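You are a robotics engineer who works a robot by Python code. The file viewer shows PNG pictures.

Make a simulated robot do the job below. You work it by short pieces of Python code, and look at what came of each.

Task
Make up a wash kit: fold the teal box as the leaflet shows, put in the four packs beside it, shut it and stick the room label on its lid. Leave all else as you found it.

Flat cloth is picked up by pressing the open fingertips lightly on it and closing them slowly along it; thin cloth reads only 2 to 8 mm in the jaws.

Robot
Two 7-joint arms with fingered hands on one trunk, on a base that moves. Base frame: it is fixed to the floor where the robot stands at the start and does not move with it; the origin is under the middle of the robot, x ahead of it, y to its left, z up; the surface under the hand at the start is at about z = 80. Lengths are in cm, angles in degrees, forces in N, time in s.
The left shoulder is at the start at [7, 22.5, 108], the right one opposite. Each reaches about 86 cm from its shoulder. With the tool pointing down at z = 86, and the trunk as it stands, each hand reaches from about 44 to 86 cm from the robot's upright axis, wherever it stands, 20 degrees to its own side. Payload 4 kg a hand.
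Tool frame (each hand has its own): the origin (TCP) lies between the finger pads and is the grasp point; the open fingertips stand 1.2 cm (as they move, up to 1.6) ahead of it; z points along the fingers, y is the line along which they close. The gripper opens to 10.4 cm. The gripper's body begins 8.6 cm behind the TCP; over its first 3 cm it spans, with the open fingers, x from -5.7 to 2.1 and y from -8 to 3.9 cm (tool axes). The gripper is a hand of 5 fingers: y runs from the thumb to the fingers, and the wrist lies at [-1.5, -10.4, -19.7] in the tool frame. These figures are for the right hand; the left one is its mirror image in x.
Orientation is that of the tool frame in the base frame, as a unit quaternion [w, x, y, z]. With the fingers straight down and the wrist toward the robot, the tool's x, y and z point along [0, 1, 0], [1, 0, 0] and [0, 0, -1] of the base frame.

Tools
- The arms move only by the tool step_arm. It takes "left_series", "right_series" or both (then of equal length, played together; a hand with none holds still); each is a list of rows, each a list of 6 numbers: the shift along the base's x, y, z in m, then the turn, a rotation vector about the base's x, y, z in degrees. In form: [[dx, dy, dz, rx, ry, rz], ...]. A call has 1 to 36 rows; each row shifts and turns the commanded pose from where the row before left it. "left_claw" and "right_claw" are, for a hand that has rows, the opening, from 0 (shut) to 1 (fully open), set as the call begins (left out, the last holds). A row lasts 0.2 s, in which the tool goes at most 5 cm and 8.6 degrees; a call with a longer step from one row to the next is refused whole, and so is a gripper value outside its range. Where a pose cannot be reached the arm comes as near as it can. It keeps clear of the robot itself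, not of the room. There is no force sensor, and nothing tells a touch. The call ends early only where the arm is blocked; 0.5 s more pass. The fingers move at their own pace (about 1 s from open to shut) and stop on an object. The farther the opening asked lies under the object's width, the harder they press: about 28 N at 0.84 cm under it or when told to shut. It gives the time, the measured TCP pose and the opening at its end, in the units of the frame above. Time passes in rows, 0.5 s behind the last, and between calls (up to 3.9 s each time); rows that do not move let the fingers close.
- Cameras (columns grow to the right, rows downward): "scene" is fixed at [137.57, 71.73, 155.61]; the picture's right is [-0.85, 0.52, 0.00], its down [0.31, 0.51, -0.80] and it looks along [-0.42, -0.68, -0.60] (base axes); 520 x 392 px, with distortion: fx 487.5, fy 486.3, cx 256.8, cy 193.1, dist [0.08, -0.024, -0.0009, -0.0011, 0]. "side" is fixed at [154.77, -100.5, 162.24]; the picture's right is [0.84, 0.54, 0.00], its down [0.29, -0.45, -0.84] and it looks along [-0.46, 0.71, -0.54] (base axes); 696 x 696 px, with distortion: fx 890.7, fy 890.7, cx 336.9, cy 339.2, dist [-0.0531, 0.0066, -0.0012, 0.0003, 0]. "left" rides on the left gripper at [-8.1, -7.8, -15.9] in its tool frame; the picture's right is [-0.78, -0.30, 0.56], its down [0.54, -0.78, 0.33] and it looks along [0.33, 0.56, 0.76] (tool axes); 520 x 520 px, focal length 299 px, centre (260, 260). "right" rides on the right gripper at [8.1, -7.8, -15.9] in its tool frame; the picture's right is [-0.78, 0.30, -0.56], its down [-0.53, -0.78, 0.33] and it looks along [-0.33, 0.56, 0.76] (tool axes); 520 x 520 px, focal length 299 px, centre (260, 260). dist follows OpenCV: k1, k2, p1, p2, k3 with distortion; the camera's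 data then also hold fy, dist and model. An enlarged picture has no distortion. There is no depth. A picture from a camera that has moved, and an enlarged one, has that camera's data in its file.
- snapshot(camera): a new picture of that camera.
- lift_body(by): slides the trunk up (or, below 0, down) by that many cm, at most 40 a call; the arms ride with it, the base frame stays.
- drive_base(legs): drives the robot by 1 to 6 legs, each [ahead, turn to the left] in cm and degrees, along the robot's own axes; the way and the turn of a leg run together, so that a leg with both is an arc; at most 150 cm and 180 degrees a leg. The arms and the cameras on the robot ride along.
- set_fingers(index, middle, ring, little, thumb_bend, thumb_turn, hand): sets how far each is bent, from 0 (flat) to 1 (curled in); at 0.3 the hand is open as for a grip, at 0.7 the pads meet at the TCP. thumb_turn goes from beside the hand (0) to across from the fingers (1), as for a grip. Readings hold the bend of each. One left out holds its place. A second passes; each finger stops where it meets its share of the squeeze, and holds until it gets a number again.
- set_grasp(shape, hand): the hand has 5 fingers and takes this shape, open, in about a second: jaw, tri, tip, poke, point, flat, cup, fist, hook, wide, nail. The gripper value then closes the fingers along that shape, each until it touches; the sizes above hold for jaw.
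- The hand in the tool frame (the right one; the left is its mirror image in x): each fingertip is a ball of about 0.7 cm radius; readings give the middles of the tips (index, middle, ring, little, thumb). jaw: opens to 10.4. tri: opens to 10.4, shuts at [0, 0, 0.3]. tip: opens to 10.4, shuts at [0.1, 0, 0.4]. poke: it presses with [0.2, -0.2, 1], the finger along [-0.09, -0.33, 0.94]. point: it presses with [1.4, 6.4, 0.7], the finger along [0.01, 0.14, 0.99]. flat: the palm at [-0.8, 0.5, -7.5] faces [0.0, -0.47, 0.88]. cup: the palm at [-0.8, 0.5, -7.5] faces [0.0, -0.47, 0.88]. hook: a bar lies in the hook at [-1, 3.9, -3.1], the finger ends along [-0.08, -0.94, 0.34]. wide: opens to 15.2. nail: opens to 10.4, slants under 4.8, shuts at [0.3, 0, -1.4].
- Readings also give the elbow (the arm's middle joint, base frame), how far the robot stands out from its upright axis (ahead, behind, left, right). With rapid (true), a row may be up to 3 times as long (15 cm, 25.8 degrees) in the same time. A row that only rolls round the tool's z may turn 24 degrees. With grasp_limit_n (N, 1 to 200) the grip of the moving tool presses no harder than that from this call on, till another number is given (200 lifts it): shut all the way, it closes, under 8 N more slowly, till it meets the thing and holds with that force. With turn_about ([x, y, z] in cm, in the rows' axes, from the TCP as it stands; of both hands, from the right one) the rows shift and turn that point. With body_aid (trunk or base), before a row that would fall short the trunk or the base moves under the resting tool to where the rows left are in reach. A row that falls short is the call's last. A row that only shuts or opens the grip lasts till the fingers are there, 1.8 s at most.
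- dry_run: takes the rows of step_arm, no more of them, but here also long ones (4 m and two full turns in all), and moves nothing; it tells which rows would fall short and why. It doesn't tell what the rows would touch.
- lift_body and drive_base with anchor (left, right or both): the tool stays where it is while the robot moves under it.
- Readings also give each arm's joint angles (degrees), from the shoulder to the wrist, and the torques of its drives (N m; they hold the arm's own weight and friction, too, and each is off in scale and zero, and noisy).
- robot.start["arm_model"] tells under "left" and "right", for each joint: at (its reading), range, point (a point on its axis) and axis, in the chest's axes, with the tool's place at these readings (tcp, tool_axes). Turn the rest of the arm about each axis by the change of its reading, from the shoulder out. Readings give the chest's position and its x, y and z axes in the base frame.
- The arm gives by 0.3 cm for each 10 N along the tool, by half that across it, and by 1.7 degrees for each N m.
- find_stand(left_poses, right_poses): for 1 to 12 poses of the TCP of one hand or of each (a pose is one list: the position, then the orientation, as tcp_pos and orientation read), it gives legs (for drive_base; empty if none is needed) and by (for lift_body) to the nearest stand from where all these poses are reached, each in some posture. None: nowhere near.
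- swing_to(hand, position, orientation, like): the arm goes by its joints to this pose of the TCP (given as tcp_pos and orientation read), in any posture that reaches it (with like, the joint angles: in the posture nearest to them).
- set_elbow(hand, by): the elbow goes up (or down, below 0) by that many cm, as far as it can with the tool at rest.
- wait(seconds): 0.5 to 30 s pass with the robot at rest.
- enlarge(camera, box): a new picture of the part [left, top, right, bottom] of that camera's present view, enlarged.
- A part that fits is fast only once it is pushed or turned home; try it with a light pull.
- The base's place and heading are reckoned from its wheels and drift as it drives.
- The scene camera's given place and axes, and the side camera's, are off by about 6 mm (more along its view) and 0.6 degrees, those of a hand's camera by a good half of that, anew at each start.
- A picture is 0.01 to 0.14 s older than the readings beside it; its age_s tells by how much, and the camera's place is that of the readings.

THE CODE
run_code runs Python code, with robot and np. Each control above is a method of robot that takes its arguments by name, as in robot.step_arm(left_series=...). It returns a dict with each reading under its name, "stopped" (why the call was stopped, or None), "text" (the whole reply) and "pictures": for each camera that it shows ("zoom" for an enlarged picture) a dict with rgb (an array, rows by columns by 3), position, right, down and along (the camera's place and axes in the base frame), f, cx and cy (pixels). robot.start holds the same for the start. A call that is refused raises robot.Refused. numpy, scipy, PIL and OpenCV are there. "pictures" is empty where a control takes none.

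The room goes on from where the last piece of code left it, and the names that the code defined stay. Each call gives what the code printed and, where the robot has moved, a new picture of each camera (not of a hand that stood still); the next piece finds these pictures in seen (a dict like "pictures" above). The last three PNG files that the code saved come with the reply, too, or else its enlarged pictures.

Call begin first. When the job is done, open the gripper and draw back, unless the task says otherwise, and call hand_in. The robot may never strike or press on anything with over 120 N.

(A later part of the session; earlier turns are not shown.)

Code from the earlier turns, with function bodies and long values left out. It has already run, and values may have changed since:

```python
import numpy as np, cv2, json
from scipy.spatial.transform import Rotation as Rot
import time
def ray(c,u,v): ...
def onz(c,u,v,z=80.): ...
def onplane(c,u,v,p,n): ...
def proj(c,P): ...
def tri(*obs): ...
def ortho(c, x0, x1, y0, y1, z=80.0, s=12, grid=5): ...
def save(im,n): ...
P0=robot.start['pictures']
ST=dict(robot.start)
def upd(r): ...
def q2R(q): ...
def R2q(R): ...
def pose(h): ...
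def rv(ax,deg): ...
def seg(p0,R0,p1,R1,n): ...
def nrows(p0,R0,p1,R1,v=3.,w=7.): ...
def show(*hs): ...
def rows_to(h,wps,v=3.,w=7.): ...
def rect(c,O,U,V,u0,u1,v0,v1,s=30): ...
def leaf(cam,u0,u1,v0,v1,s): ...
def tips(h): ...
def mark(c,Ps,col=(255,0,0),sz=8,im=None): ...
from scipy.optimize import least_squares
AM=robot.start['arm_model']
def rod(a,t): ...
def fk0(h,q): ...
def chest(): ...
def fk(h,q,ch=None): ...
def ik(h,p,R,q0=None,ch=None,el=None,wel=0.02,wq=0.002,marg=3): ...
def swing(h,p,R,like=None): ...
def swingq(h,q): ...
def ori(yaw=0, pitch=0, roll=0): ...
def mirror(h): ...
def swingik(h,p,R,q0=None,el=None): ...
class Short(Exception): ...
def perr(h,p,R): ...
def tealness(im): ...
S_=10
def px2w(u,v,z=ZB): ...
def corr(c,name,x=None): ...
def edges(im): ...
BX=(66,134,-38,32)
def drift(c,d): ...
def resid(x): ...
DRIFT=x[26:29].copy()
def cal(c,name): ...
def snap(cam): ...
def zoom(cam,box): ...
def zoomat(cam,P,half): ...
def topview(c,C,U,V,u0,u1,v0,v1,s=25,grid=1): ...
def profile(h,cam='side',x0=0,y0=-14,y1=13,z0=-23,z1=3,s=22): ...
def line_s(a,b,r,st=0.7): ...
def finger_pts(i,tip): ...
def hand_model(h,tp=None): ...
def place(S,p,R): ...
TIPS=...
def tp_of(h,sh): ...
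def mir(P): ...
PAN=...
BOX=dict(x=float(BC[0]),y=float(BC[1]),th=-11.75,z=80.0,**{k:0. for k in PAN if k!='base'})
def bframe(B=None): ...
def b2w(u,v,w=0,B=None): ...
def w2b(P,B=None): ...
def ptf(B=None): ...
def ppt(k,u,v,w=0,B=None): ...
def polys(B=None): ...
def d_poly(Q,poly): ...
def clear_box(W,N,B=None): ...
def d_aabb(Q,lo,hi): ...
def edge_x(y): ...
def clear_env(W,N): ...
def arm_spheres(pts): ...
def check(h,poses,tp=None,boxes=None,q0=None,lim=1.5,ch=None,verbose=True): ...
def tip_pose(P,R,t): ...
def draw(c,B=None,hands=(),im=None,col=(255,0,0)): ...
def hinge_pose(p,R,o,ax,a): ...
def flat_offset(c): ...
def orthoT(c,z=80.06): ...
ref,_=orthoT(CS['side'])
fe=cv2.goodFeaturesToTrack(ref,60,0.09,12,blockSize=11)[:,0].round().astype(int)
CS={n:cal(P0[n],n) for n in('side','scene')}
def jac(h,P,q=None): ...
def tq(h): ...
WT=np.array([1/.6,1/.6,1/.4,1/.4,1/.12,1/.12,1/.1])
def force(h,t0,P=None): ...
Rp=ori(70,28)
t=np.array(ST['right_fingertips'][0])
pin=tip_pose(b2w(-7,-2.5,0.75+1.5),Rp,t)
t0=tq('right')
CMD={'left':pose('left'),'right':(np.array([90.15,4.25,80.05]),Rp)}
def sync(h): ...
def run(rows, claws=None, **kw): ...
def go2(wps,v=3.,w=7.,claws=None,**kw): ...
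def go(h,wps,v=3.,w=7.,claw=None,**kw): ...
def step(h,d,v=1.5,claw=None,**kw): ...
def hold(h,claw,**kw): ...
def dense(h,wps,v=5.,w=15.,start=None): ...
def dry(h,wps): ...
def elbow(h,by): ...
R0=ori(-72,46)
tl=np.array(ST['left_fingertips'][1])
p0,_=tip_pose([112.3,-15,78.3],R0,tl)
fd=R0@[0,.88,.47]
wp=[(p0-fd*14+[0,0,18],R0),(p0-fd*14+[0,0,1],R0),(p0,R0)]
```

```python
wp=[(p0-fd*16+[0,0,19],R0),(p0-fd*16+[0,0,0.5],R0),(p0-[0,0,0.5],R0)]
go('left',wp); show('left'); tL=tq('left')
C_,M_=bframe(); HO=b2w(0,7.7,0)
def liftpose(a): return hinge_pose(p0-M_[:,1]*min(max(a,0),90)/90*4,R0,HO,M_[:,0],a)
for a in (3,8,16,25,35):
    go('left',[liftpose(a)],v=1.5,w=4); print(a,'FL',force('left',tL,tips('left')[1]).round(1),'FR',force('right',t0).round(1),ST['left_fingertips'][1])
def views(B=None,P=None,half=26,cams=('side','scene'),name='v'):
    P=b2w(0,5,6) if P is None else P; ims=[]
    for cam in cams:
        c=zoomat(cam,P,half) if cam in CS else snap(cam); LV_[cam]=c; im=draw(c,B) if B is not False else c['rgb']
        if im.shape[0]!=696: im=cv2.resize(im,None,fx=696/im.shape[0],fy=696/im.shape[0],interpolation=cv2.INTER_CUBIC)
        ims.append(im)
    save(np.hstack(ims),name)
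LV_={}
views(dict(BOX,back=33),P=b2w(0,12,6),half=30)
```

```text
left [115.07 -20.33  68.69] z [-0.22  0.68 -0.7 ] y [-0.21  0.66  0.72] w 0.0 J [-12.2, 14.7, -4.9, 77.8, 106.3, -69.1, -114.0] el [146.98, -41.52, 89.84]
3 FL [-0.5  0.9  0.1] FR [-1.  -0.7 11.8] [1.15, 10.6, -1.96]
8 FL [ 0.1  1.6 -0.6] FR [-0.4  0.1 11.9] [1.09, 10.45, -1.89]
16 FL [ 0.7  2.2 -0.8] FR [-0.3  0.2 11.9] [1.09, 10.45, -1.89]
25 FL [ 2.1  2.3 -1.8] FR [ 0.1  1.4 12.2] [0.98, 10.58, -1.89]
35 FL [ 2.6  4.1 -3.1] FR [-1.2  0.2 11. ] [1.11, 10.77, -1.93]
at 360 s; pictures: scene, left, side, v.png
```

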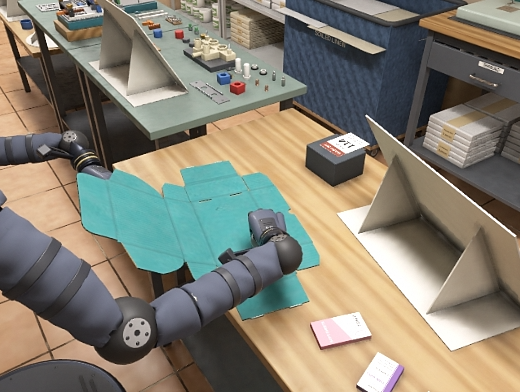

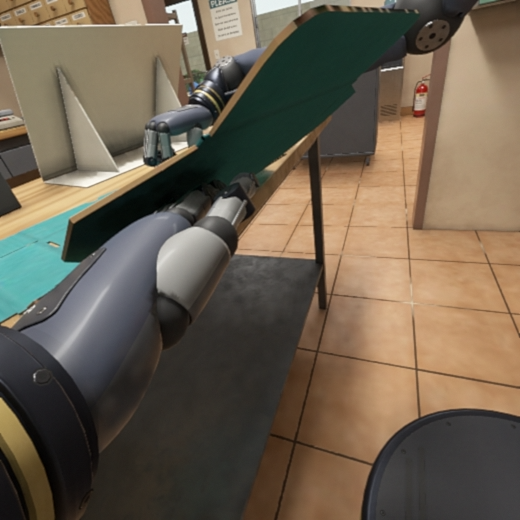

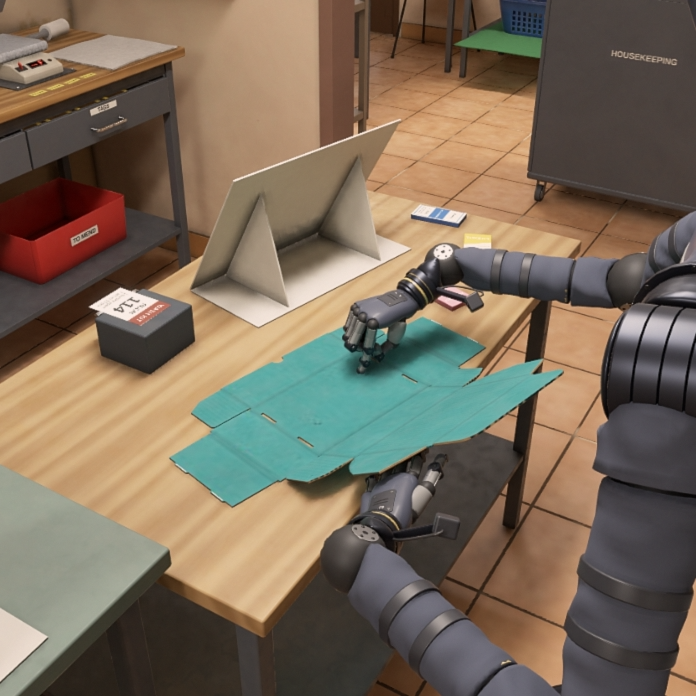

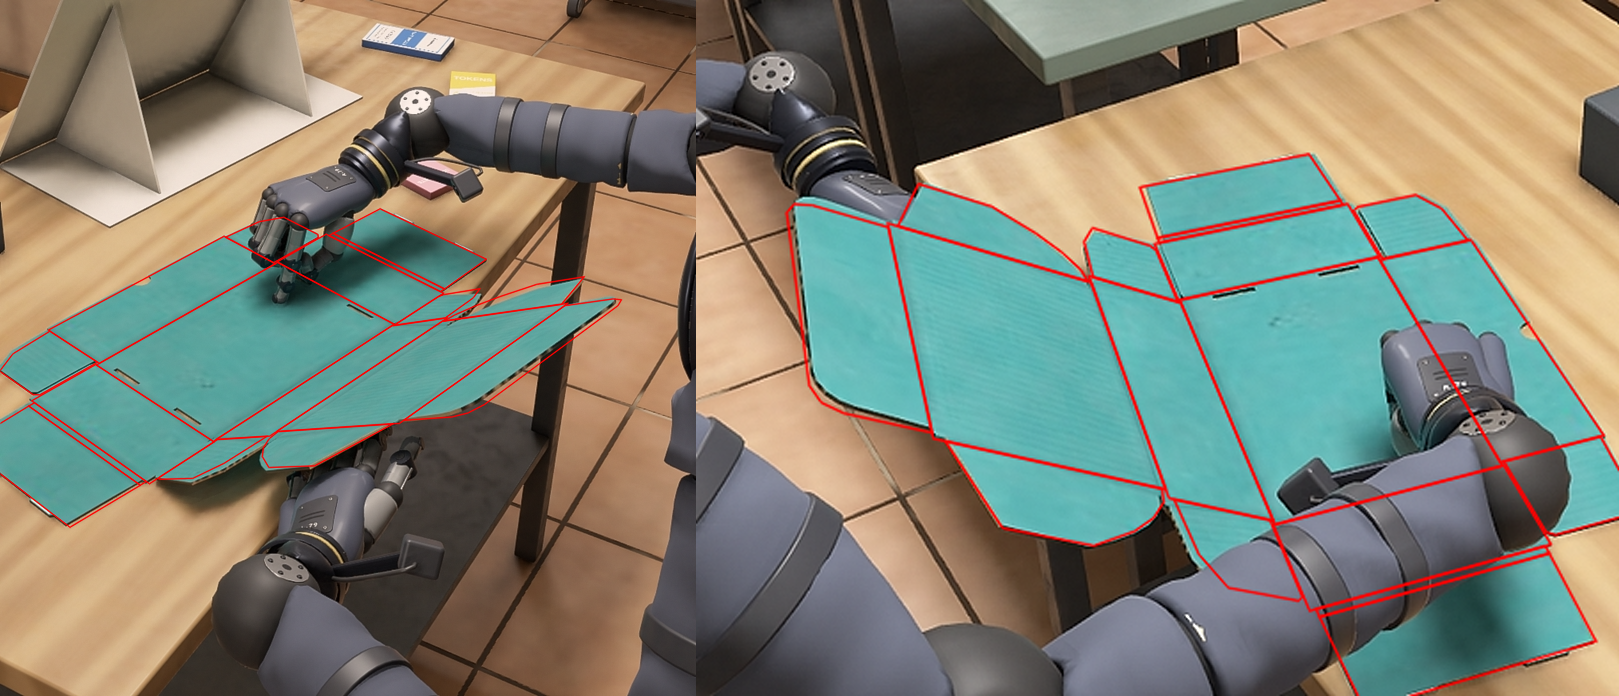

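```python
EP=[]
for k,(par,poly,hp,ax) in PAN.items():
    P=np.array(poly,float)
    for a,b in zip(P,np.roll(P,-1,0)):
        L=np.linalg.norm(b-a)
        if L<1: continue
        e=(b-a)/L
        for t in np.linspace(0.12,0.88,max(2,int(L/0.9))):
            q=a+(b-a)*t; own=None
            for k2,(par2,poly2,hp2,ax2) in PAN.items():
                if par2 is not None and (k2==k or par2==k) and abs((q-np.array(hp2))@np.array([-ax2[1],ax2[0]]))<0.02 and abs(e@np.array(ax2))>.99: own=k2
            if own==k: continue
            EP.append((k,q,e,own))
EK=np.array([e[0] for e in EP]);EQ=np.array([[*e[1],0] for e in EP]);EE=np.array([[*e[2],0] for e in EP])
def edge_pts(B):
    T=ptf(B);P=np.zeros_like(EQ);E=np.zeros_like(EQ)
    for k in PAN: m=EK==k;P[m]=EQ[m]@T[k][0].T+T[k][1];E[m]=EE[m]@T[k][0].T
    return P,E,T
def robot_spheres():
    out=[]
    for h in('left','right'):
        S,N=hand_model(h);out+= [place(S,*pose(h)),arm_spheres(fk(h,ST[h+'_joint angles'])[2])[0]]
    return np.vstack(out)
def visible(c,P,T,RS):
    o=np.array(c['position']);D=P-o;L=np.linalg.norm(D,axis=1);D=D/L[:,None];vis=D@c['along']>0.3
    for k in PAN:
        R,t=T[k];ol=(o-t)@R;Dl=D@R;s=-ol[2]/np.where(abs(Dl[:,2])<1e-6,1e-6,Dl[:,2]);X=ol+Dl*s[:,None];X[:,2]=0
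        vis&=~((s>0)&(s<L-0.25)&(d_poly(X,PAN[k][1])<0.15)&(EK!=k))
    V=RS[:,:3]-o;far=np.linalg.norm(V,axis=1)>RS[:,3]+1.5;V=V[far];r=RS[far,3];s=D@V.T;d2=(V*V).sum(1)[None]-s*s
    vis&=~((s>0)&(s<L[:,None]+1)&(d2<(r+0.45)**2)).any(1)
    return vis
def fit(cs,B,free,Ks=(1.6,0.9,0.5,0.35),RS=None,sig=None):
    B=dict(B);B0=dict(B);RS=robot_spheres() if RS is None else RS; F=[]
    for c in cs:
        f=cv2.GaussianBlur(c['rgb'].astype(np.float32),(0,0),0.8); F.append(np.dstack([np.clip((f[...,1]-f[...,0])/(f.sum(2)+30),0.0,0.18)*400,np.log(f[...,1]+15)*45]).astype(np.float32))
    for K in Ks:
        P,E,T=edge_pts(B);ok0=np.array([e[3] is None or abs(B[e[3]])>35 for e in EP]);M=[]
        for c,f in zip(cs,F):
            idx=np.where(ok0&visible(c,P,T,RS))[0];H,W=f.shape[:2]
            if len(idx)==0: continue
            uv=proj(c,P[idx]);d=proj(c,P[idx]+E[idx]*.1)-uv;sc=c['f']/((P[idx]-c['position'])@c['along']);ln=np.linalg.norm(d,axis=1);n=np.stack([-d[:,1],d[:,0]],1)/(ln[:,None]+1e-9)
            s=np.linspace(-K,K,41);G=uv[:,None]+n[:,None]*(s[None,:,None]*sc[:,None,None]);dd=n[:,None]*np.maximum(1,sc*.07)[:,None,None]
            sm=lambda G:cv2.remap(f,G[...,0].astype(np.float32),G[...,1].astype(np.float32),cv2.INTER_LINEAR,borderMode=cv2.BORDER_REPLICATE)
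            g=np.minimum(np.linalg.norm(sm(G+dd)-sm(G-dd),axis=2),60)**.7*np.exp(-0.7*(s/K)**2);j=g.argmax(1);gm=g.max(1)
            ok=(gm>2.2)&(j>0)&(j<40)&(uv[:,0]>3)&(uv[:,1]>3)&(uv[:,0]<W-3)&(uv[:,1]<H-3)&(ln>0.025*sc)
            M.append((c,idx[ok],G[np.arange(len(idx)),j][ok],n[ok],sc[ok]))
        def res(x):
            Bx=dict(B,**dict(zip(free,x)));P=edge_pts(Bx)[0]
            return np.concatenate([((proj(c,P[i])-g)*n).sum(1)/sc/(K*0.25) for c,i,g,n,sc in M]+[[(Bx[k]-B0[k])/(3 if k in 'xyz' else 15) for k in free]])
        s=least_squares(res,[B[k] for k in free],loss='cauchy',diff_step=None,max_nfev=15);B.update({k:float(v) for k,v in zip(free,s.x)})
    cnt={k:int(sum((EK[i]==k).sum() for c,i,*_ in M)) for k in free if k in PAN}
    print('fit',{k:round(B[k],1 if k in PAN else 2) for k in free},'n',cnt,'med',round(float(np.median(abs(s.fun)))*Ks[-1]*.25,3))
    return B
def look(B=None,free=(),P=None,half=30,cams=('side','scene'),name='v',Ks=(1.6,0.9,0.5,0.35),sv=True):
    B=B or BOX; P=b2w(0,5,6,B) if P is None else P
    cs=[zoomat(cam,P,half) if cam in CS else snap(cam) for cam in cams]
    for cam,c in zip(cams,cs): LV_[cam]=c
    if free: B=fit(cs,B,list(free),Ks)
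    if sv:
        ims=[]
        for c in cs:
            im=c['rgb'].copy();k=696/im.shape[0]
            if k!=1: im=cv2.resize(im,None,fx=k,fy=k,interpolation=cv2.INTER_CUBIC)
            Pp,E,T=edge_pts(B);v=visible(c,Pp,T,np.zeros((1,4))+1e3*np.array([1,1,1,0]))
            for u,w in proj(c,Pp[v]): cv2.circle(im,(int(((u+.5)*k-.5)*16),int(((w+.5)*k-.5)*16)),14,(255,0,0),-1,cv2.LINE_AA,4)
            ims.append(im)
        save(np.hstack(ims),name)
    return B
tt=time.time()
BOX=look(dict(BOX,back=29,lid=7),['x','y','th','back','lid','tuck','dustP','dustM'],P=b2w(0,12,6),name='v1'); print(time.time()-tt)
for a in (28,21,14,7,1):
    go('left',[liftpose(a)],v=1.5,w=4); print(a,'FL',force('left',tL,tips('left')[1]).round(1))
    BOX=look(dict(BOX,back=BOX['back']-2,lid=BOX['lid']*.6),['back','lid'],P=b2w(0,12,6),name='v2',Ks=(2.5,1.6,.9,.5,.35))
```

```text
fit {'x': 91.1, 'y': -3.41, 'th': -12.38, 'back': 27.9, 'lid': 8.3, 'tuck': -1.5, 'dustP': -0.7, 'dustM': -0.1} n {'back': 0, 'lid': 0, 'tuck': 74, 'dustP': 42, 'dustM': 38} med 0.032
3.662938356399536
28 FL [ 0.4  4.2 -2.2]
fit {'back': 21.5, 'lid': 6.2} n {'back': 0, 'lid': 0} med 0.033
21 FL [ 1.   1.4 -0.9]
fit {'back': 16.4, 'lid': 4.4} n {'back': 0, 'lid': 0} med 0.034
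14 FL [ 0.7  1.7 -0.1]
fit {'back': 10.4, 'lid': 2.3} n {'back': 0, 'lid': 0} med 0.035
7 FL [-0.2  1.6 -0. ]
fit {'back': 4.3, 'lid': -0.5} n {'back': 0, 'lid': 0} med 0.035
1 FL [-0.2  0.4  0.1]
fit {'back': 4.2, 'lid': -0.5} n {'back': 0, 'lid': 0} med 0.035
at 364 s; pictures: scene, left, side, v1.png, v2.png
```

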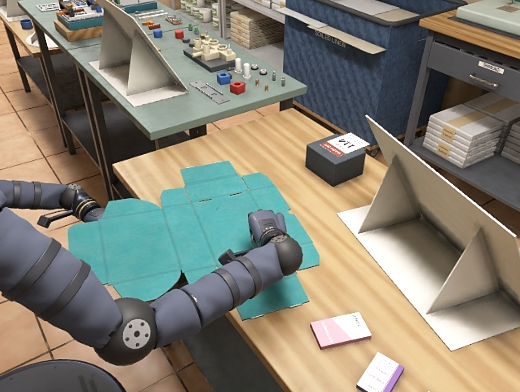

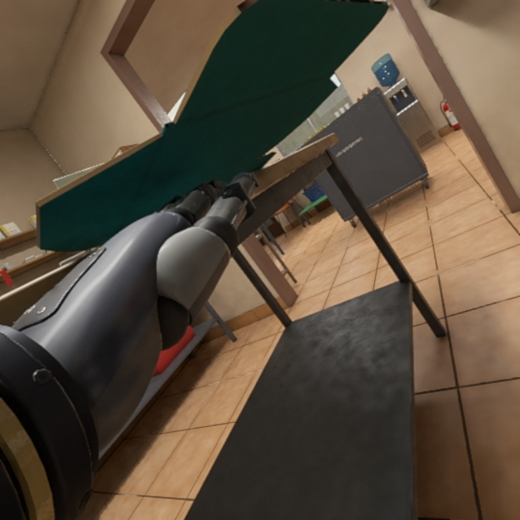

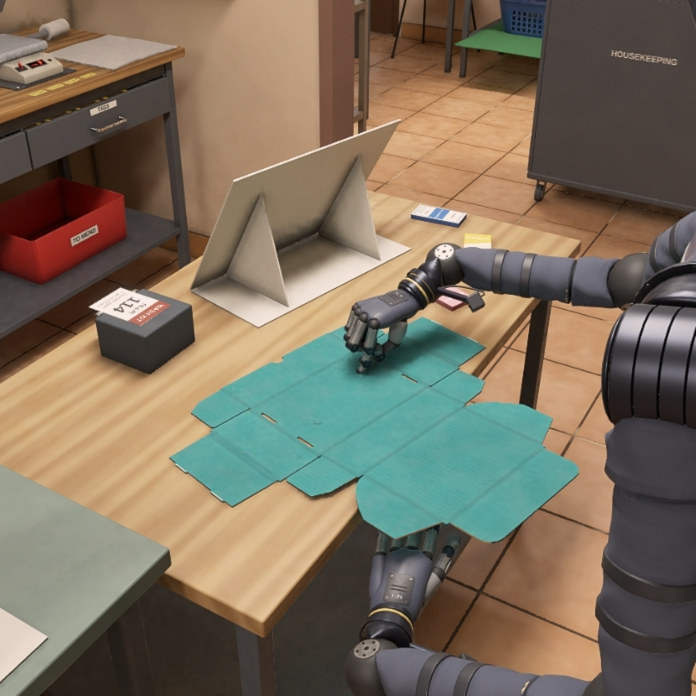

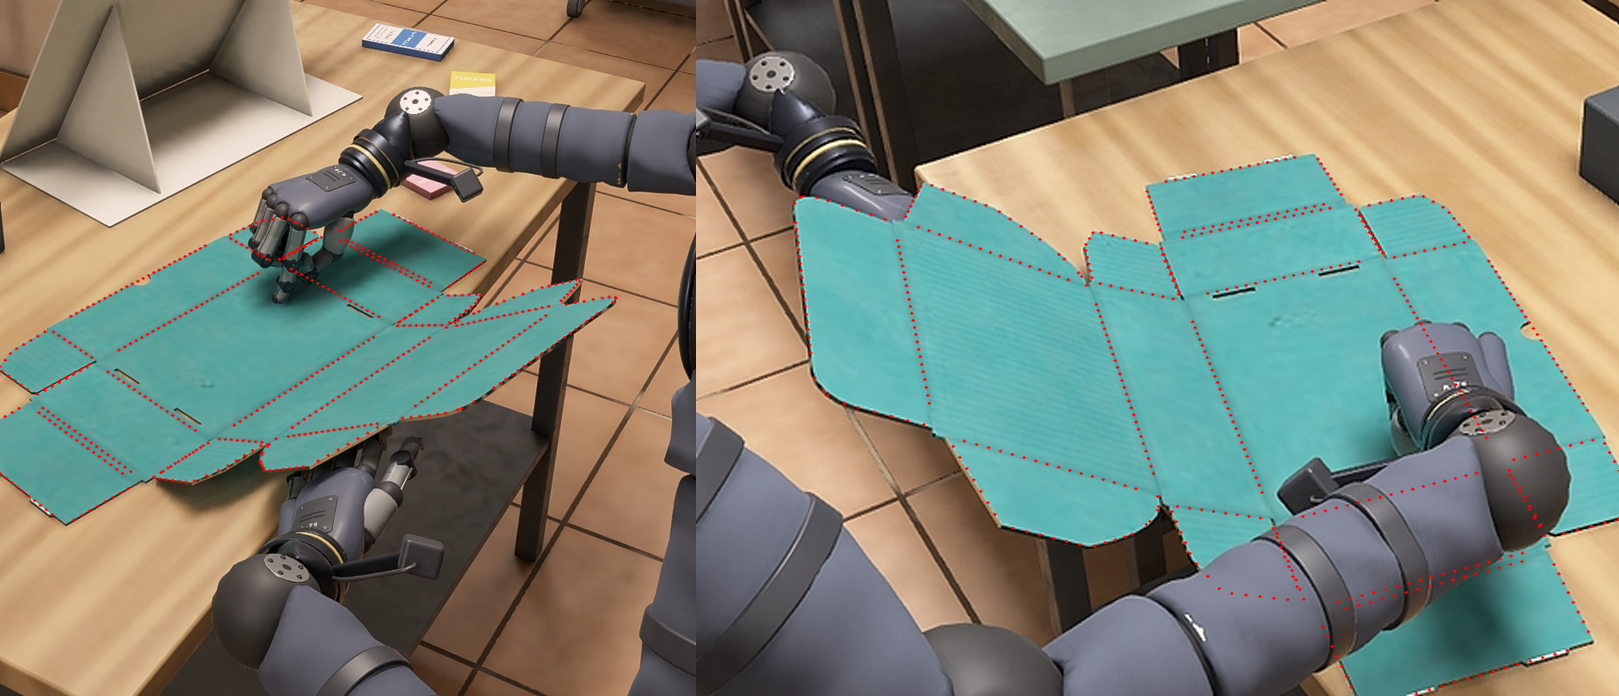

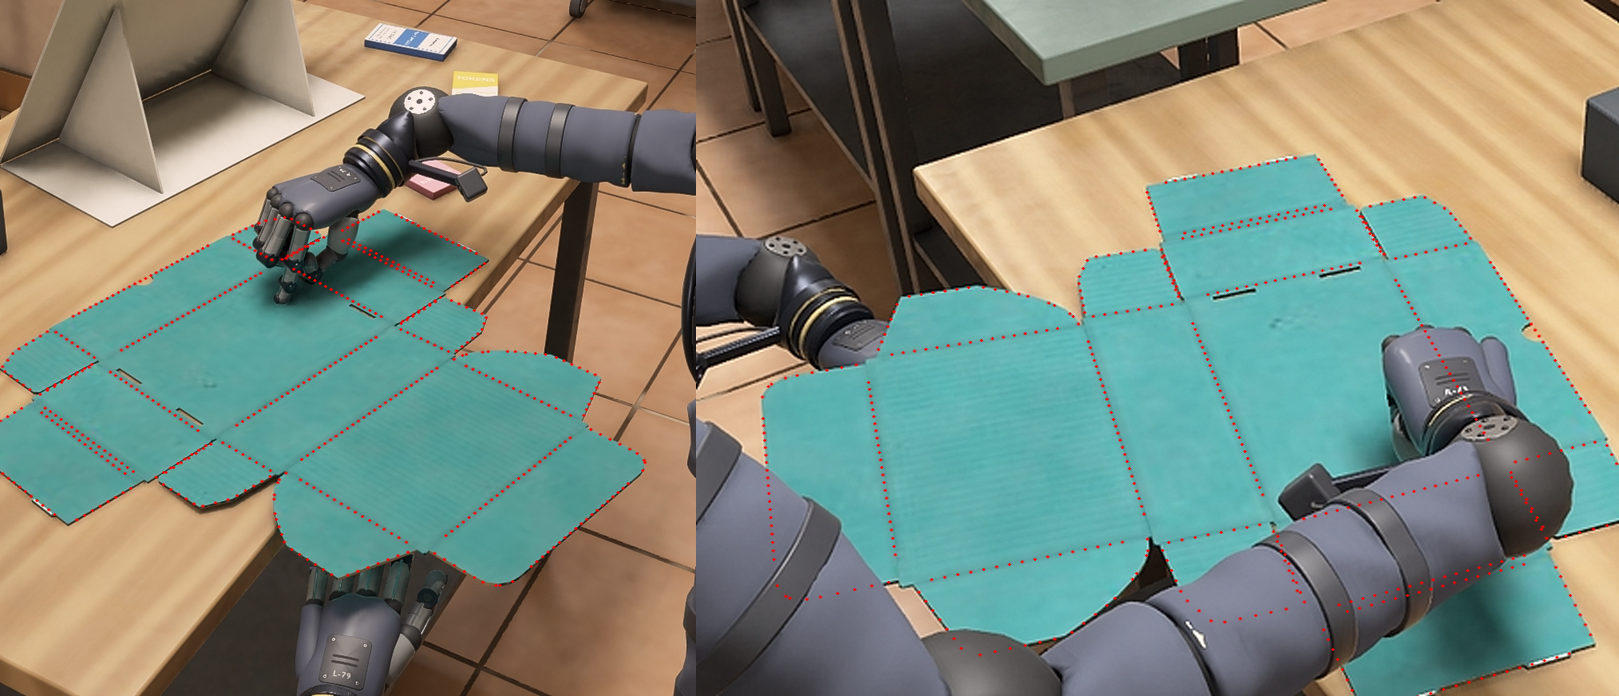

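```python
step('right',[0,0,-0.7]); print('FR',force('right',t0).round(1))
C_,M_=bframe(); HO=b2w(0,7.7,0)
def liftpose(a):
    f=min(max(a,0),70)/70
    return hinge_pose(p0-M_[:,1]*f*5.0-M_[:,0]*f*4,R0,HO,M_[:,0],a)
As=[30,50,70,90,105,120]
r=check('left',[liftpose(a) for a in As],None,[dict(BOX,back=a-3,lid=4) for a in As],lim=2)
for a in (20,35,50,65,80,92):
    go('left',[liftpose(a-7),liftpose(a)],v=1.5,w=4)
    print(a,'FR',force('right',t0).round(1))
    BOX=look(dict(BOX,back=a-6,lid=7),['x','y','th','back','lid'],P=b2w(0,10,10),Ks=(2.5,1.6,.9,.5,.35))
```

```text
FR [ 2.6  6.5 19.5]
0 [116.5 -18.8  79.4] ik 0.0 [-13  22  -8 107  87 -66 -53] el [148. -46.  91.] {'lid': (0.13, 'middle1'), 'dustP': (0.71, 'middle1')}
1 [114.8 -17.3  85.3] ik 0.0 [  0  24 -13 111  81 -77 -19] el [141. -46.  91.] {'lid': (0.11, 'middle1'), 'dustP': (0.81, 'little1')}
2 [111.7 -15.4  90. ] ik 0.0 [ 15  21 -18 103  82 -88   5] el [133. -45.  92.] {'back': (1.43, 'ring3'), 'lid': (0.08, 'middle1'), 'dustP': (0.81, 'little1')}
3 [107.5 -14.5  94.5] ik 0.0 [ 30  17 -21  88  87 -99  22] el [125. -42.  95.] {'back': (1.43, 'ring3'), 'lid': (0.08, 'middle1'), 'dustP': (0.81, 'little1')}
4 [103.5 -13.6  96.8] ik 0.0 [  40   12  -23   71   90 -106   30] el [120. -39.  98.] {'back': (1.43, 'ring3'), 'lid': (0.08, 'middle1'), 'dustP': (0.81, 'little1')}
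5 [ 99.  -12.7  97.9] ik 0.0 [  53    6  -25   44   91 -111   31] el [115. -36. 103.] {'back': (1.43, 'ring3'), 'lid': (0.08, 'middle1'), 'dustP': (0.81, 'little1')}
20 FR [ 2.2  6.  19.2]
fit {'x': 91.09, 'y': -3.42, 'th': -12.42, 'back': 16.2, 'lid': 2.6} n {'back': 0, 'lid': 0} med 0.02
35 FR [ 2.2  5.5 19.2]
fit {'x': 91.09, 'y': -3.41, 'th': -12.42, 'back': 29.8, 'lid': 6.5} n {'back': 0, 'lid': 0} med 0.033
50 FR [ 1.9  5.3 18.7]
fit {'x': 91.09, 'y': -3.43, 'th': -12.53, 'back': 44.4, 'lid': 6.7} n {'back': 0, 'lid': 0} med 0.036
65 FR [ 1.9  5.7 18.9]
fit {'x': 91.06, 'y': -3.39, 'th': -12.5, 'back': 66.2, 'lid': 4.7} n {'back': 0, 'lid': 0} med 0.037
80 FR [ 1.5  5.3 19. ]
fit {'x': 91.05, 'y': -3.43, 'th': -12.57, 'back': 74.1, 'lid': 5.6} n {'back': 0, 'lid': 0} med 0.041
92 FR [ 1.5  5.  18.8]
fit {'x': 91.03, 'y': -3.43, 'th': -12.53, 'back': 87.2, 'lid': 7.1} n {'back': 0, 'lid': 0} med 0.034
at 374 s; pictures: scene, left, side, v.png
```

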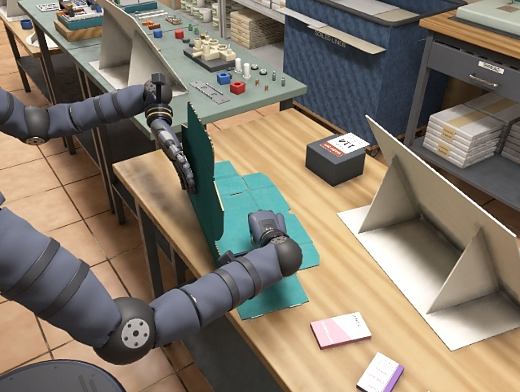

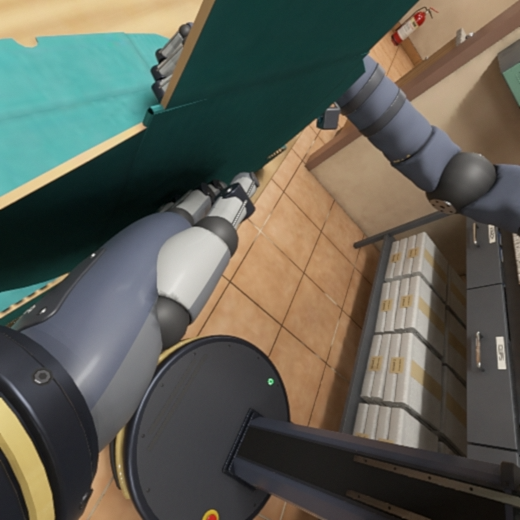

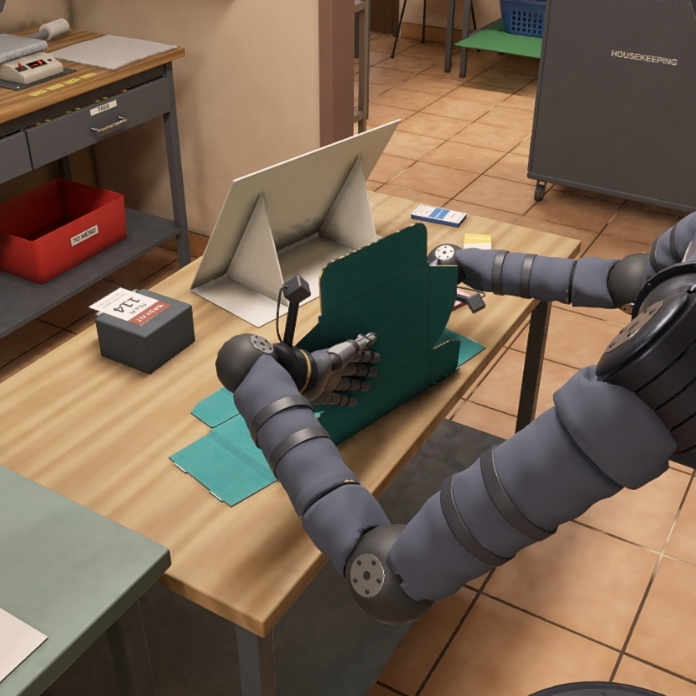

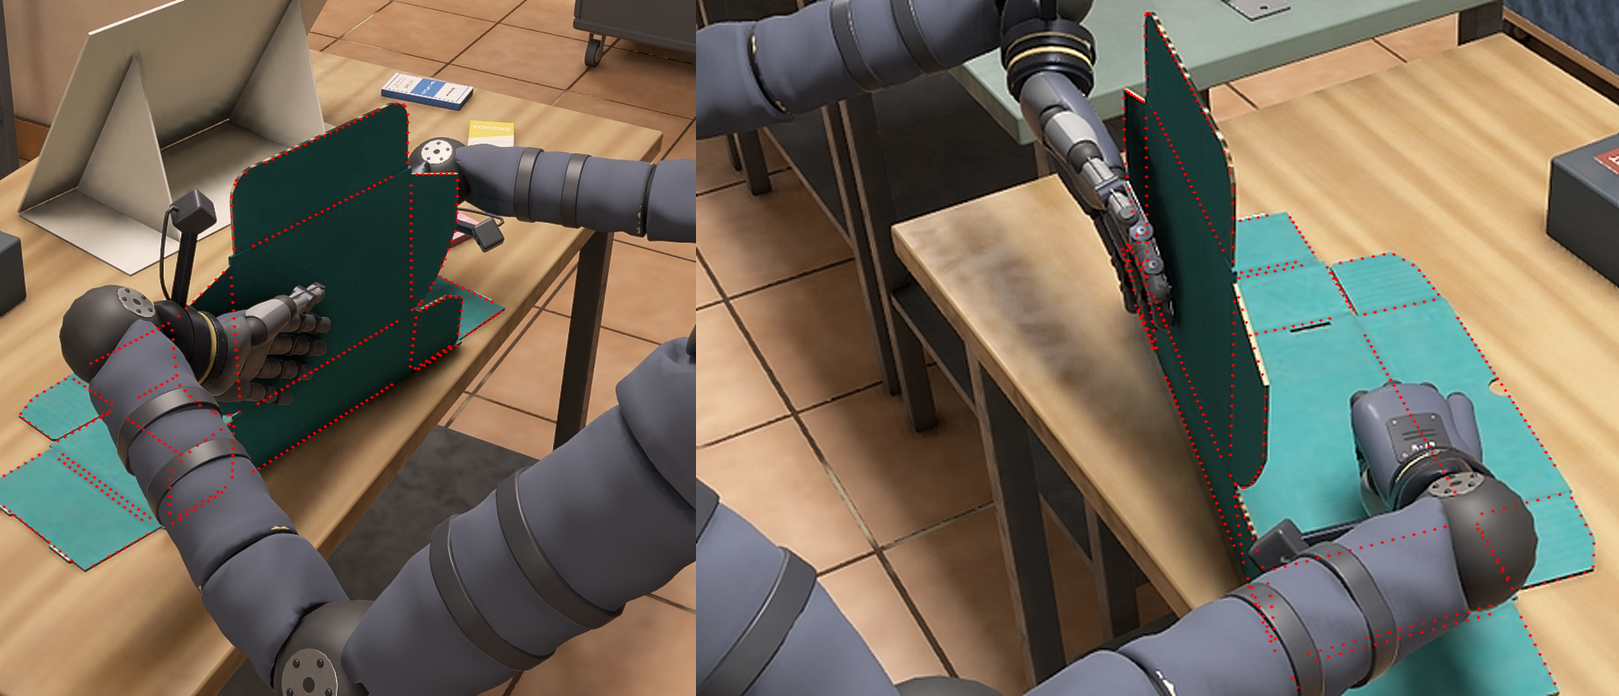

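```python
def clr(h,B,lim=3):
    S,N=hand_model(h);W=place(S,*pose(h));A,AN=arm_spheres(fk(h,ST[h+'_joint angles'])[2]);c=clear_box(np.vstack([W,A]),np.r_[N,AN],B);return {k:v for k,v in c.items() if v[0]<lim}
for a in (95,100,105,110,115,120): print(a,clr('right',dict(BOX,back=a)))
go('left',[liftpose(100),liftpose(108)],v=1.5,w=4)
BOX=look(dict(BOX,back=103),['x','y','th','back','lid'],P=b2w(0,6,10),name='v1')
go('left',[liftpose(a) for a in(100,90,80,70,60)],v=1.5,w=4)
BOX=look(dict(BOX,back=78,lid=1),['x','y','th','back','lid'],P=b2w(0,8,10),Ks=(4,2.5,1.6,.9,.5,.35),name='v2')
```

```text
95 {'base': (-0.13, 'index3'), 'dustM': (2.3, 'cam'), 'sideM': (1.86, 'thumb1')}
100 {'base': (-0.13, 'index3'), 'dustM': (2.73, 'cam'), 'sideM': (1.86, 'thumb1')}
105 {'base': (-0.13, 'index3'), 'dustM': (2.56, 'cuff'), 'sideM': (1.86, 'thumb1')}
110 {'base': (-0.13, 'index3'), 'dustM': (1.58, 'cuff'), 'sideM': (1.86, 'thumb1')}
115 {'base': (-0.13, 'index3'), 'lid': (2.05, 'palm'), 'dustM': (0.7, 'cuff'), 'sideM': (1.86, 'thumb1')}
120 {'base': (-0.13, 'index3'), 'lid': (0.9, 'palm'), 'ebM': (2.92, 'thumb0'), 'dustM': (-0.01, 'cuff'), 'sideM': (1.86, 'thumb1')}
fit {'x': 91.01, 'y': -3.43, 'th': -12.55, 'back': 101.9, 'lid': 7.3} n {'back': 0, 'lid': 0} med 0.049
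fit {'x': 91.04, 'y': -3.43, 'th': -12.6, 'back': 58.9, 'lid': 21.9} n {'back': 0, 'lid': 0} med 0.037
at 378 s; pictures: scene, left, side, v1.png, v2.png
```

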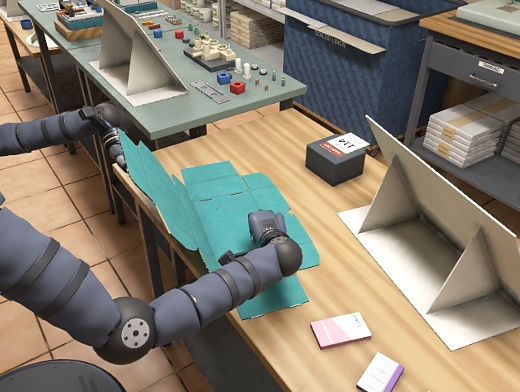

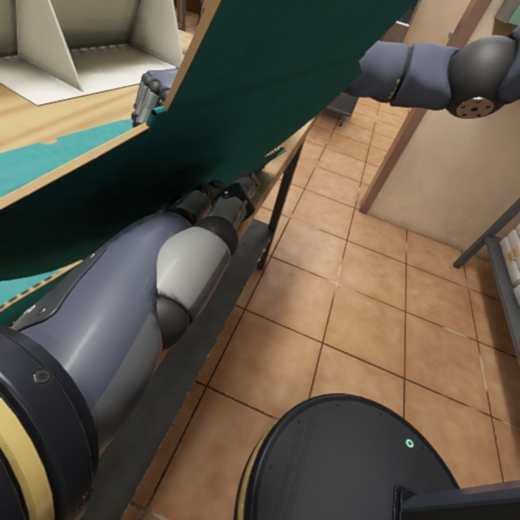

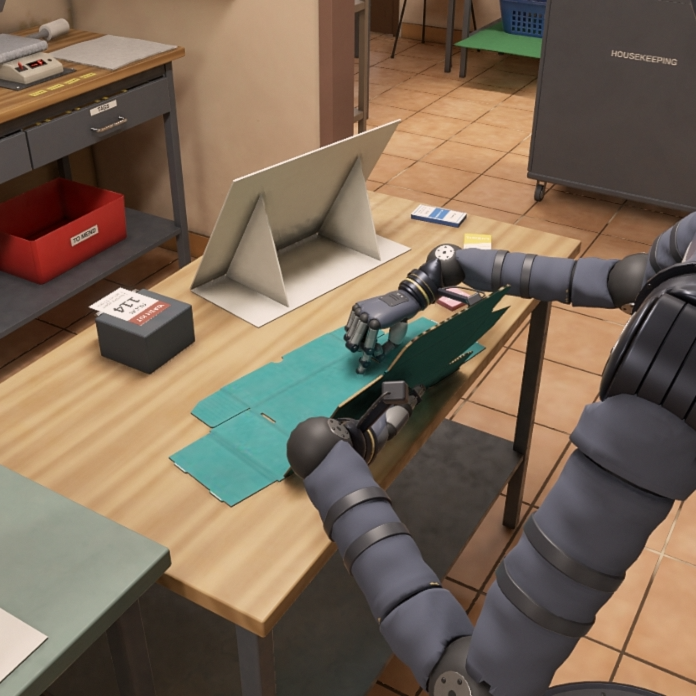

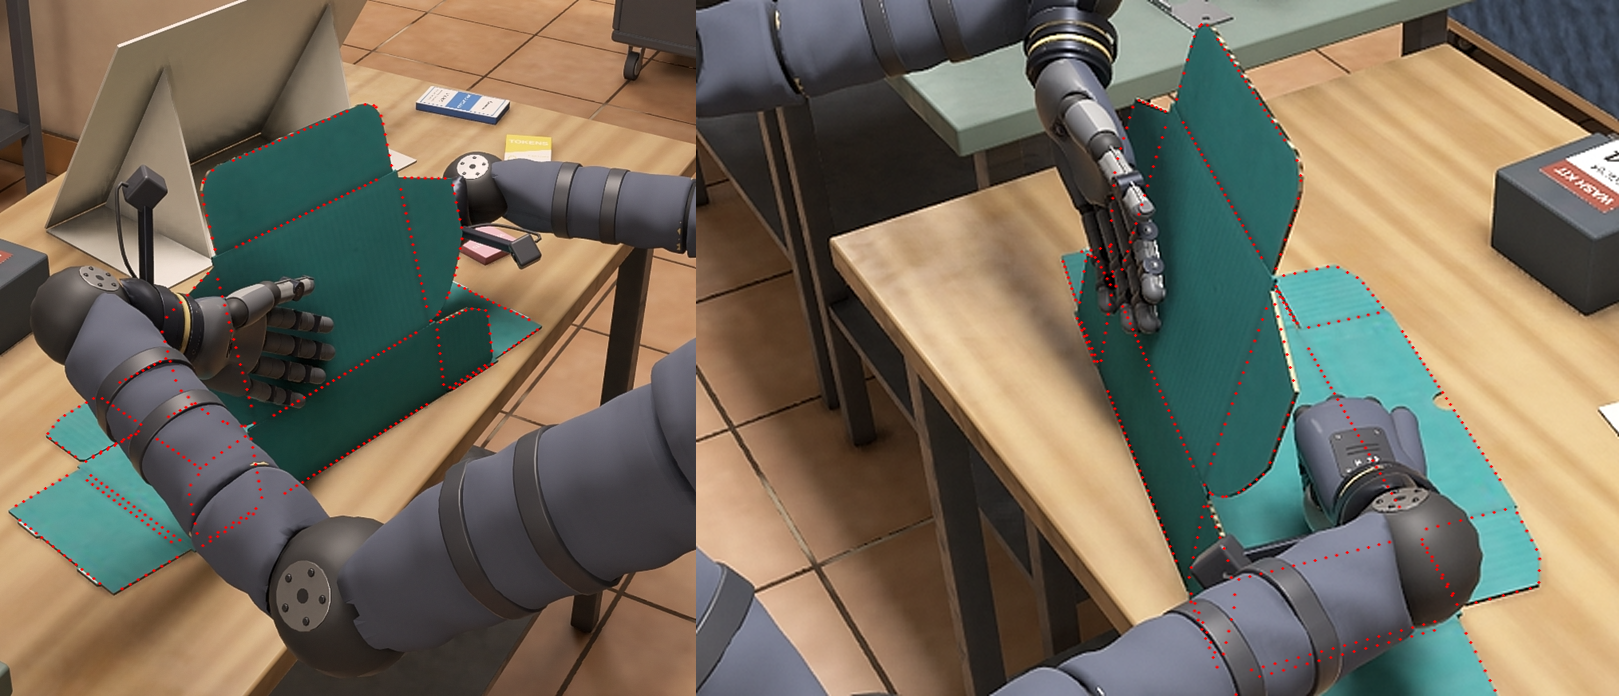

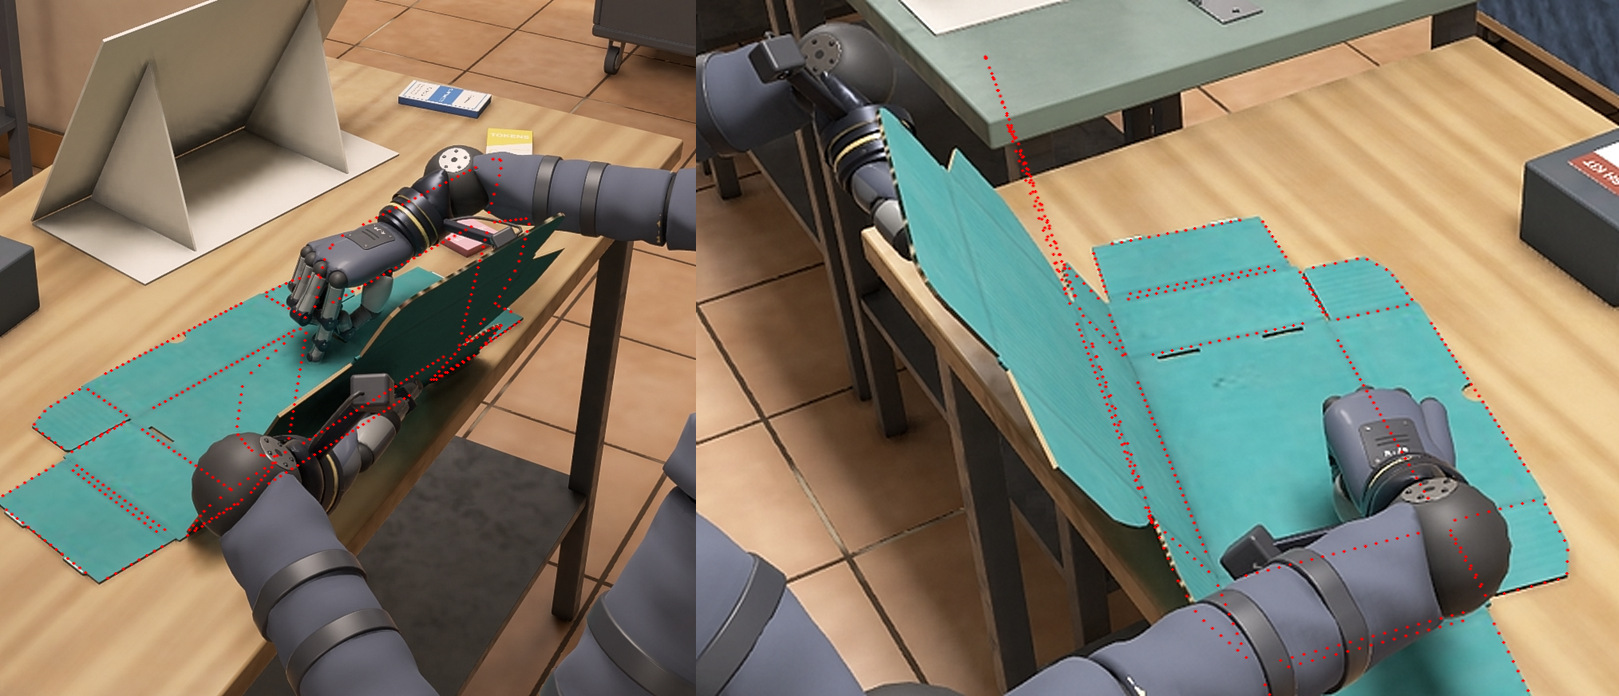

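```python
BOX=look(dict(BOX,back=57,lid=0),['back','lid'],P=b2w(0,10,10),Ks=(3,1.6,.9,.5,.35),name='v2')
for a in (52,44,36):
    go('left',[liftpose(a)],v=1.5,w=4)
    BOX=look(dict(BOX,back=BOX['back']-2),['back','lid'],P=b2w(0,10,10),Ks=(3,1.6,.9,.5,.35),name='v2'); print(a,clr('left',BOX,2))
upd(robot.wait(seconds=10))
BOX=look(BOX,['back','lid'],P=b2w(0,10,10),name='v2')
```

```text
fit {'back': 60.9, 'lid': -0.1} n {'back': 0, 'lid': 0} med 0.043
fit {'back': 61.1, 'lid': -0.7} n {'back': 0, 'lid': 0} med 0.051
52 {}
fit {'back': 61.1, 'lid': -0.7} n {'back': 0, 'lid': 0} med 0.052
44 {}
fit {'back': 61.1, 'lid': -0.7} n {'back': 0, 'lid': 0} med 0.052
36 {}
fit {'back': 61.1, 'lid': -0.8} n {'back': 0, 'lid': 0} med 0.052
at 391 s; pictures: scene, left, side, v2.png
```

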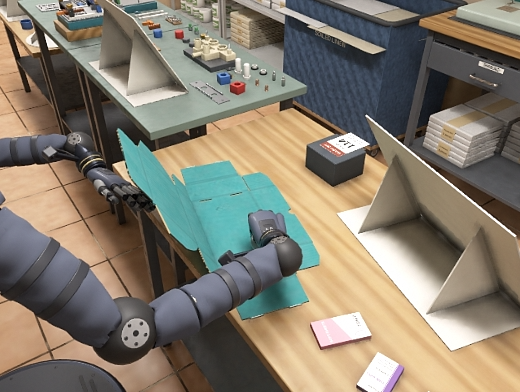

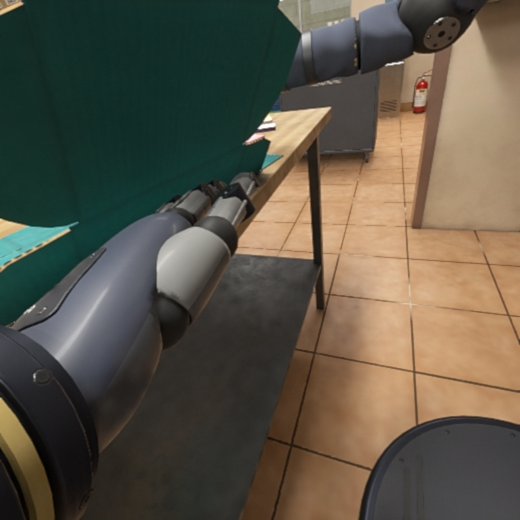

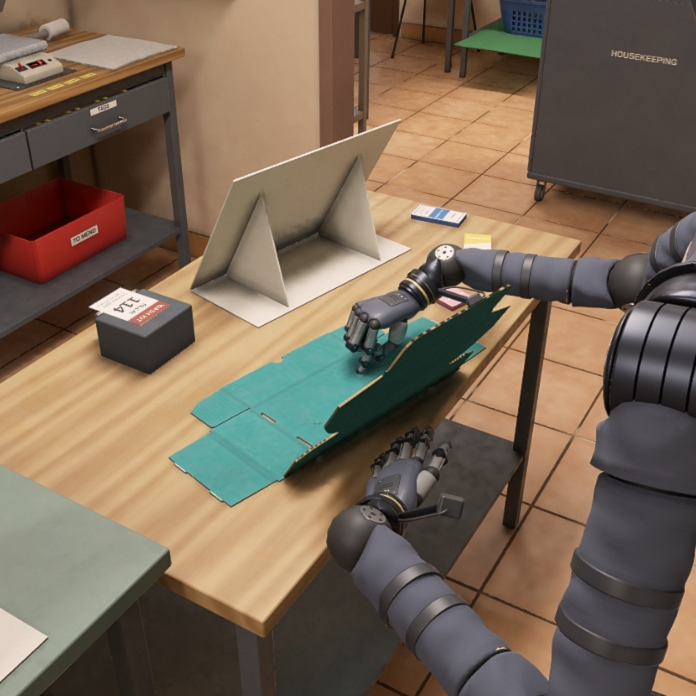

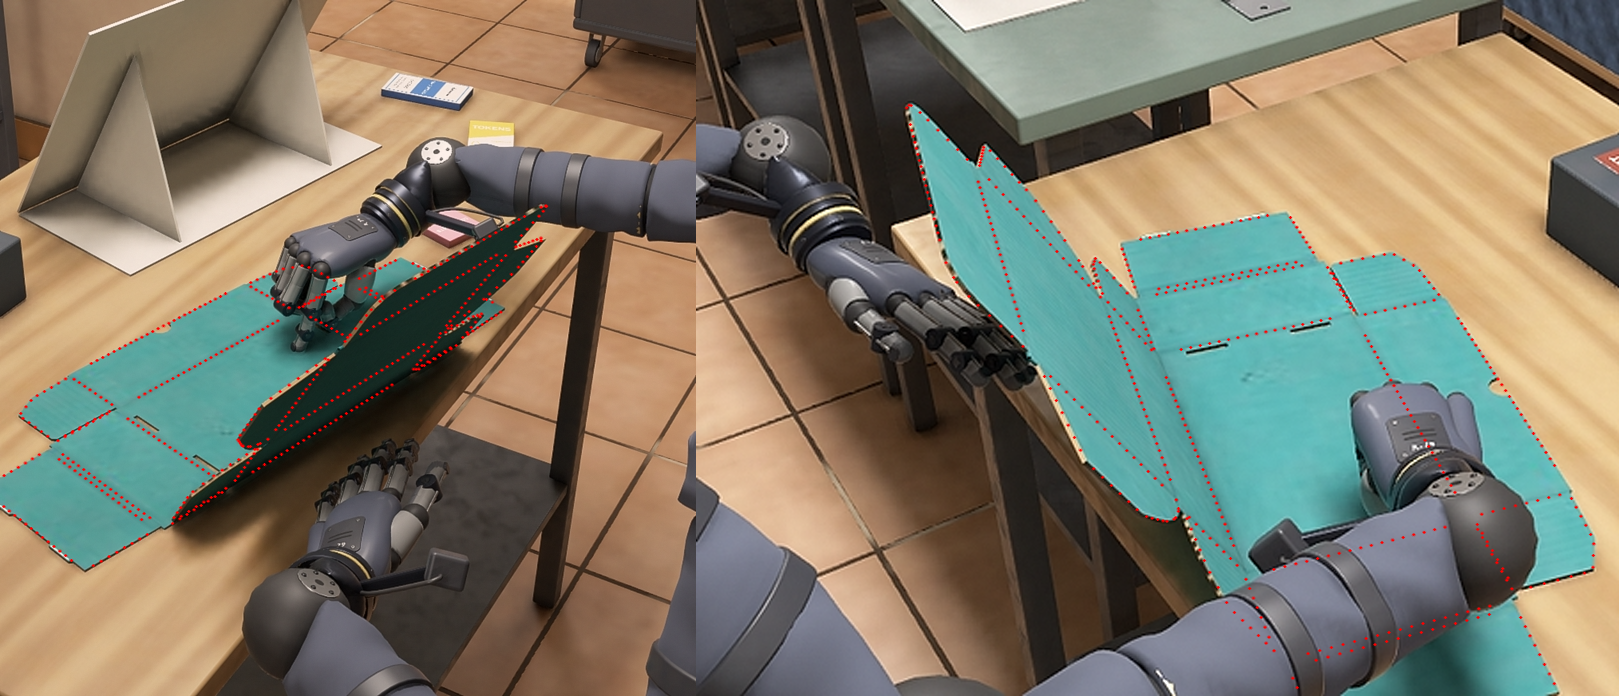

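```python
S,N=hand_model('right',tp_of('right','poke')); out=[]
for u in(-8,-9.5,-10.5):
  for v in(-4,-5.5,-6.5):
    for yaw in(60,70,80,90):
      for pit in(20,30,38):
        for roll in(-15,0,15):
            R=ori(yaw,pit,roll);p,_=tip_pose(b2w(u,v,0.85),R,TIPS['poke'][0]);W=place(S,p,R);m=N!='index3';mn=(9,None)
            for a in(95,110,125,140):
                c=clear_box(W[m],N[m],dict(BOX,back=a,lid=7)); 
                for k in('lid','dustM','back','ebM','tuck','sideM'):
                    if c[k][0]<mn[0]: mn=(c[k][0],k,c[k][1],a)
            out.append((mn,u,v,yaw,pit,roll))
out.sort(key=lambda x:-x[0][0])
for o in out[:25]: print(o)
```

```text
((1.01, 'dustM', 'palm', 140), -9.5, -6.5, 90, 38, 15)
((1.01, 'dustM', 'palm', 140), -10.5, -6.5, 90, 38, 15)
((1.0, 'dustM', 'palm', 140), -8, -6.5, 90, 38, 15)
((0.63, 'dustM', 'palm', 140), -9.5, -6.5, 80, 38, 15)
((0.63, 'dustM', 'palm', 140), -10.5, -6.5, 80, 38, 15)
((0.62, 'dustM', 'palm', 140), -8, -6.5, 80, 38, 15)
((0.52, 'dustM', 'palm', 140), -10.5, -6.5, 90, 30, 15)
((0.51, 'lid', 'palm', 140), -8, -6.5, 90, 30, 15)
((0.51, 'dustM', 'palm', 140), -9.5, -6.5, 90, 30, 15)
((0.46, 'dustM', 'palm', 140), -8, -5.5, 90, 38, 15)
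((0.46, 'dustM', 'palm', 140), -9.5, -5.5, 90, 38, 15)
((0.46, 'dustM', 'palm', 140), -10.5, -5.5, 90, 38, 15)
((0.25, 'dustM', 'palm', 140), -9.5, -6.5, 80, 30, 15)
((0.25, 'dustM', 'palm', 140), -10.5, -6.5, 80, 30, 15)
((0.24, 'lid', 'palm', 140), -8, -6.5, 80, 30, 15)
((0.21, 'dustM', 'palm', 140), -8, -6.5, 70, 38, 15)
((0.21, 'dustM', 'palm', 140), -9.5, -6.5, 70, 38, 15)
((0.21, 'dustM', 'palm', 140), -10.5, -6.5, 70, 38, 15)
((0.08, 'dustM', 'palm', 140), -8, -5.5, 80, 38, 15)
((0.08, 'dustM', 'palm', 140), -9.5, -5.5, 80, 38, 15)
((0.08, 'dustM', 'palm', 140), -10.5, -5.5, 80, 38, 15)
((0.05, 'lid', 'palm', 140), -8, -6.5, 90, 20, 15)
((0.05, 'lid', 'palm', 140), -9.5, -6.5, 90, 20, 15)
((0.05, 'dustM', 'palm', 140), -10.5, -6.5, 90, 20, 15)
((-0.03, 'lid', 'palm', 140), -8, -5.5, 90, 30, 15)
at 391 s; pictures: none, as the robot has not moved
```

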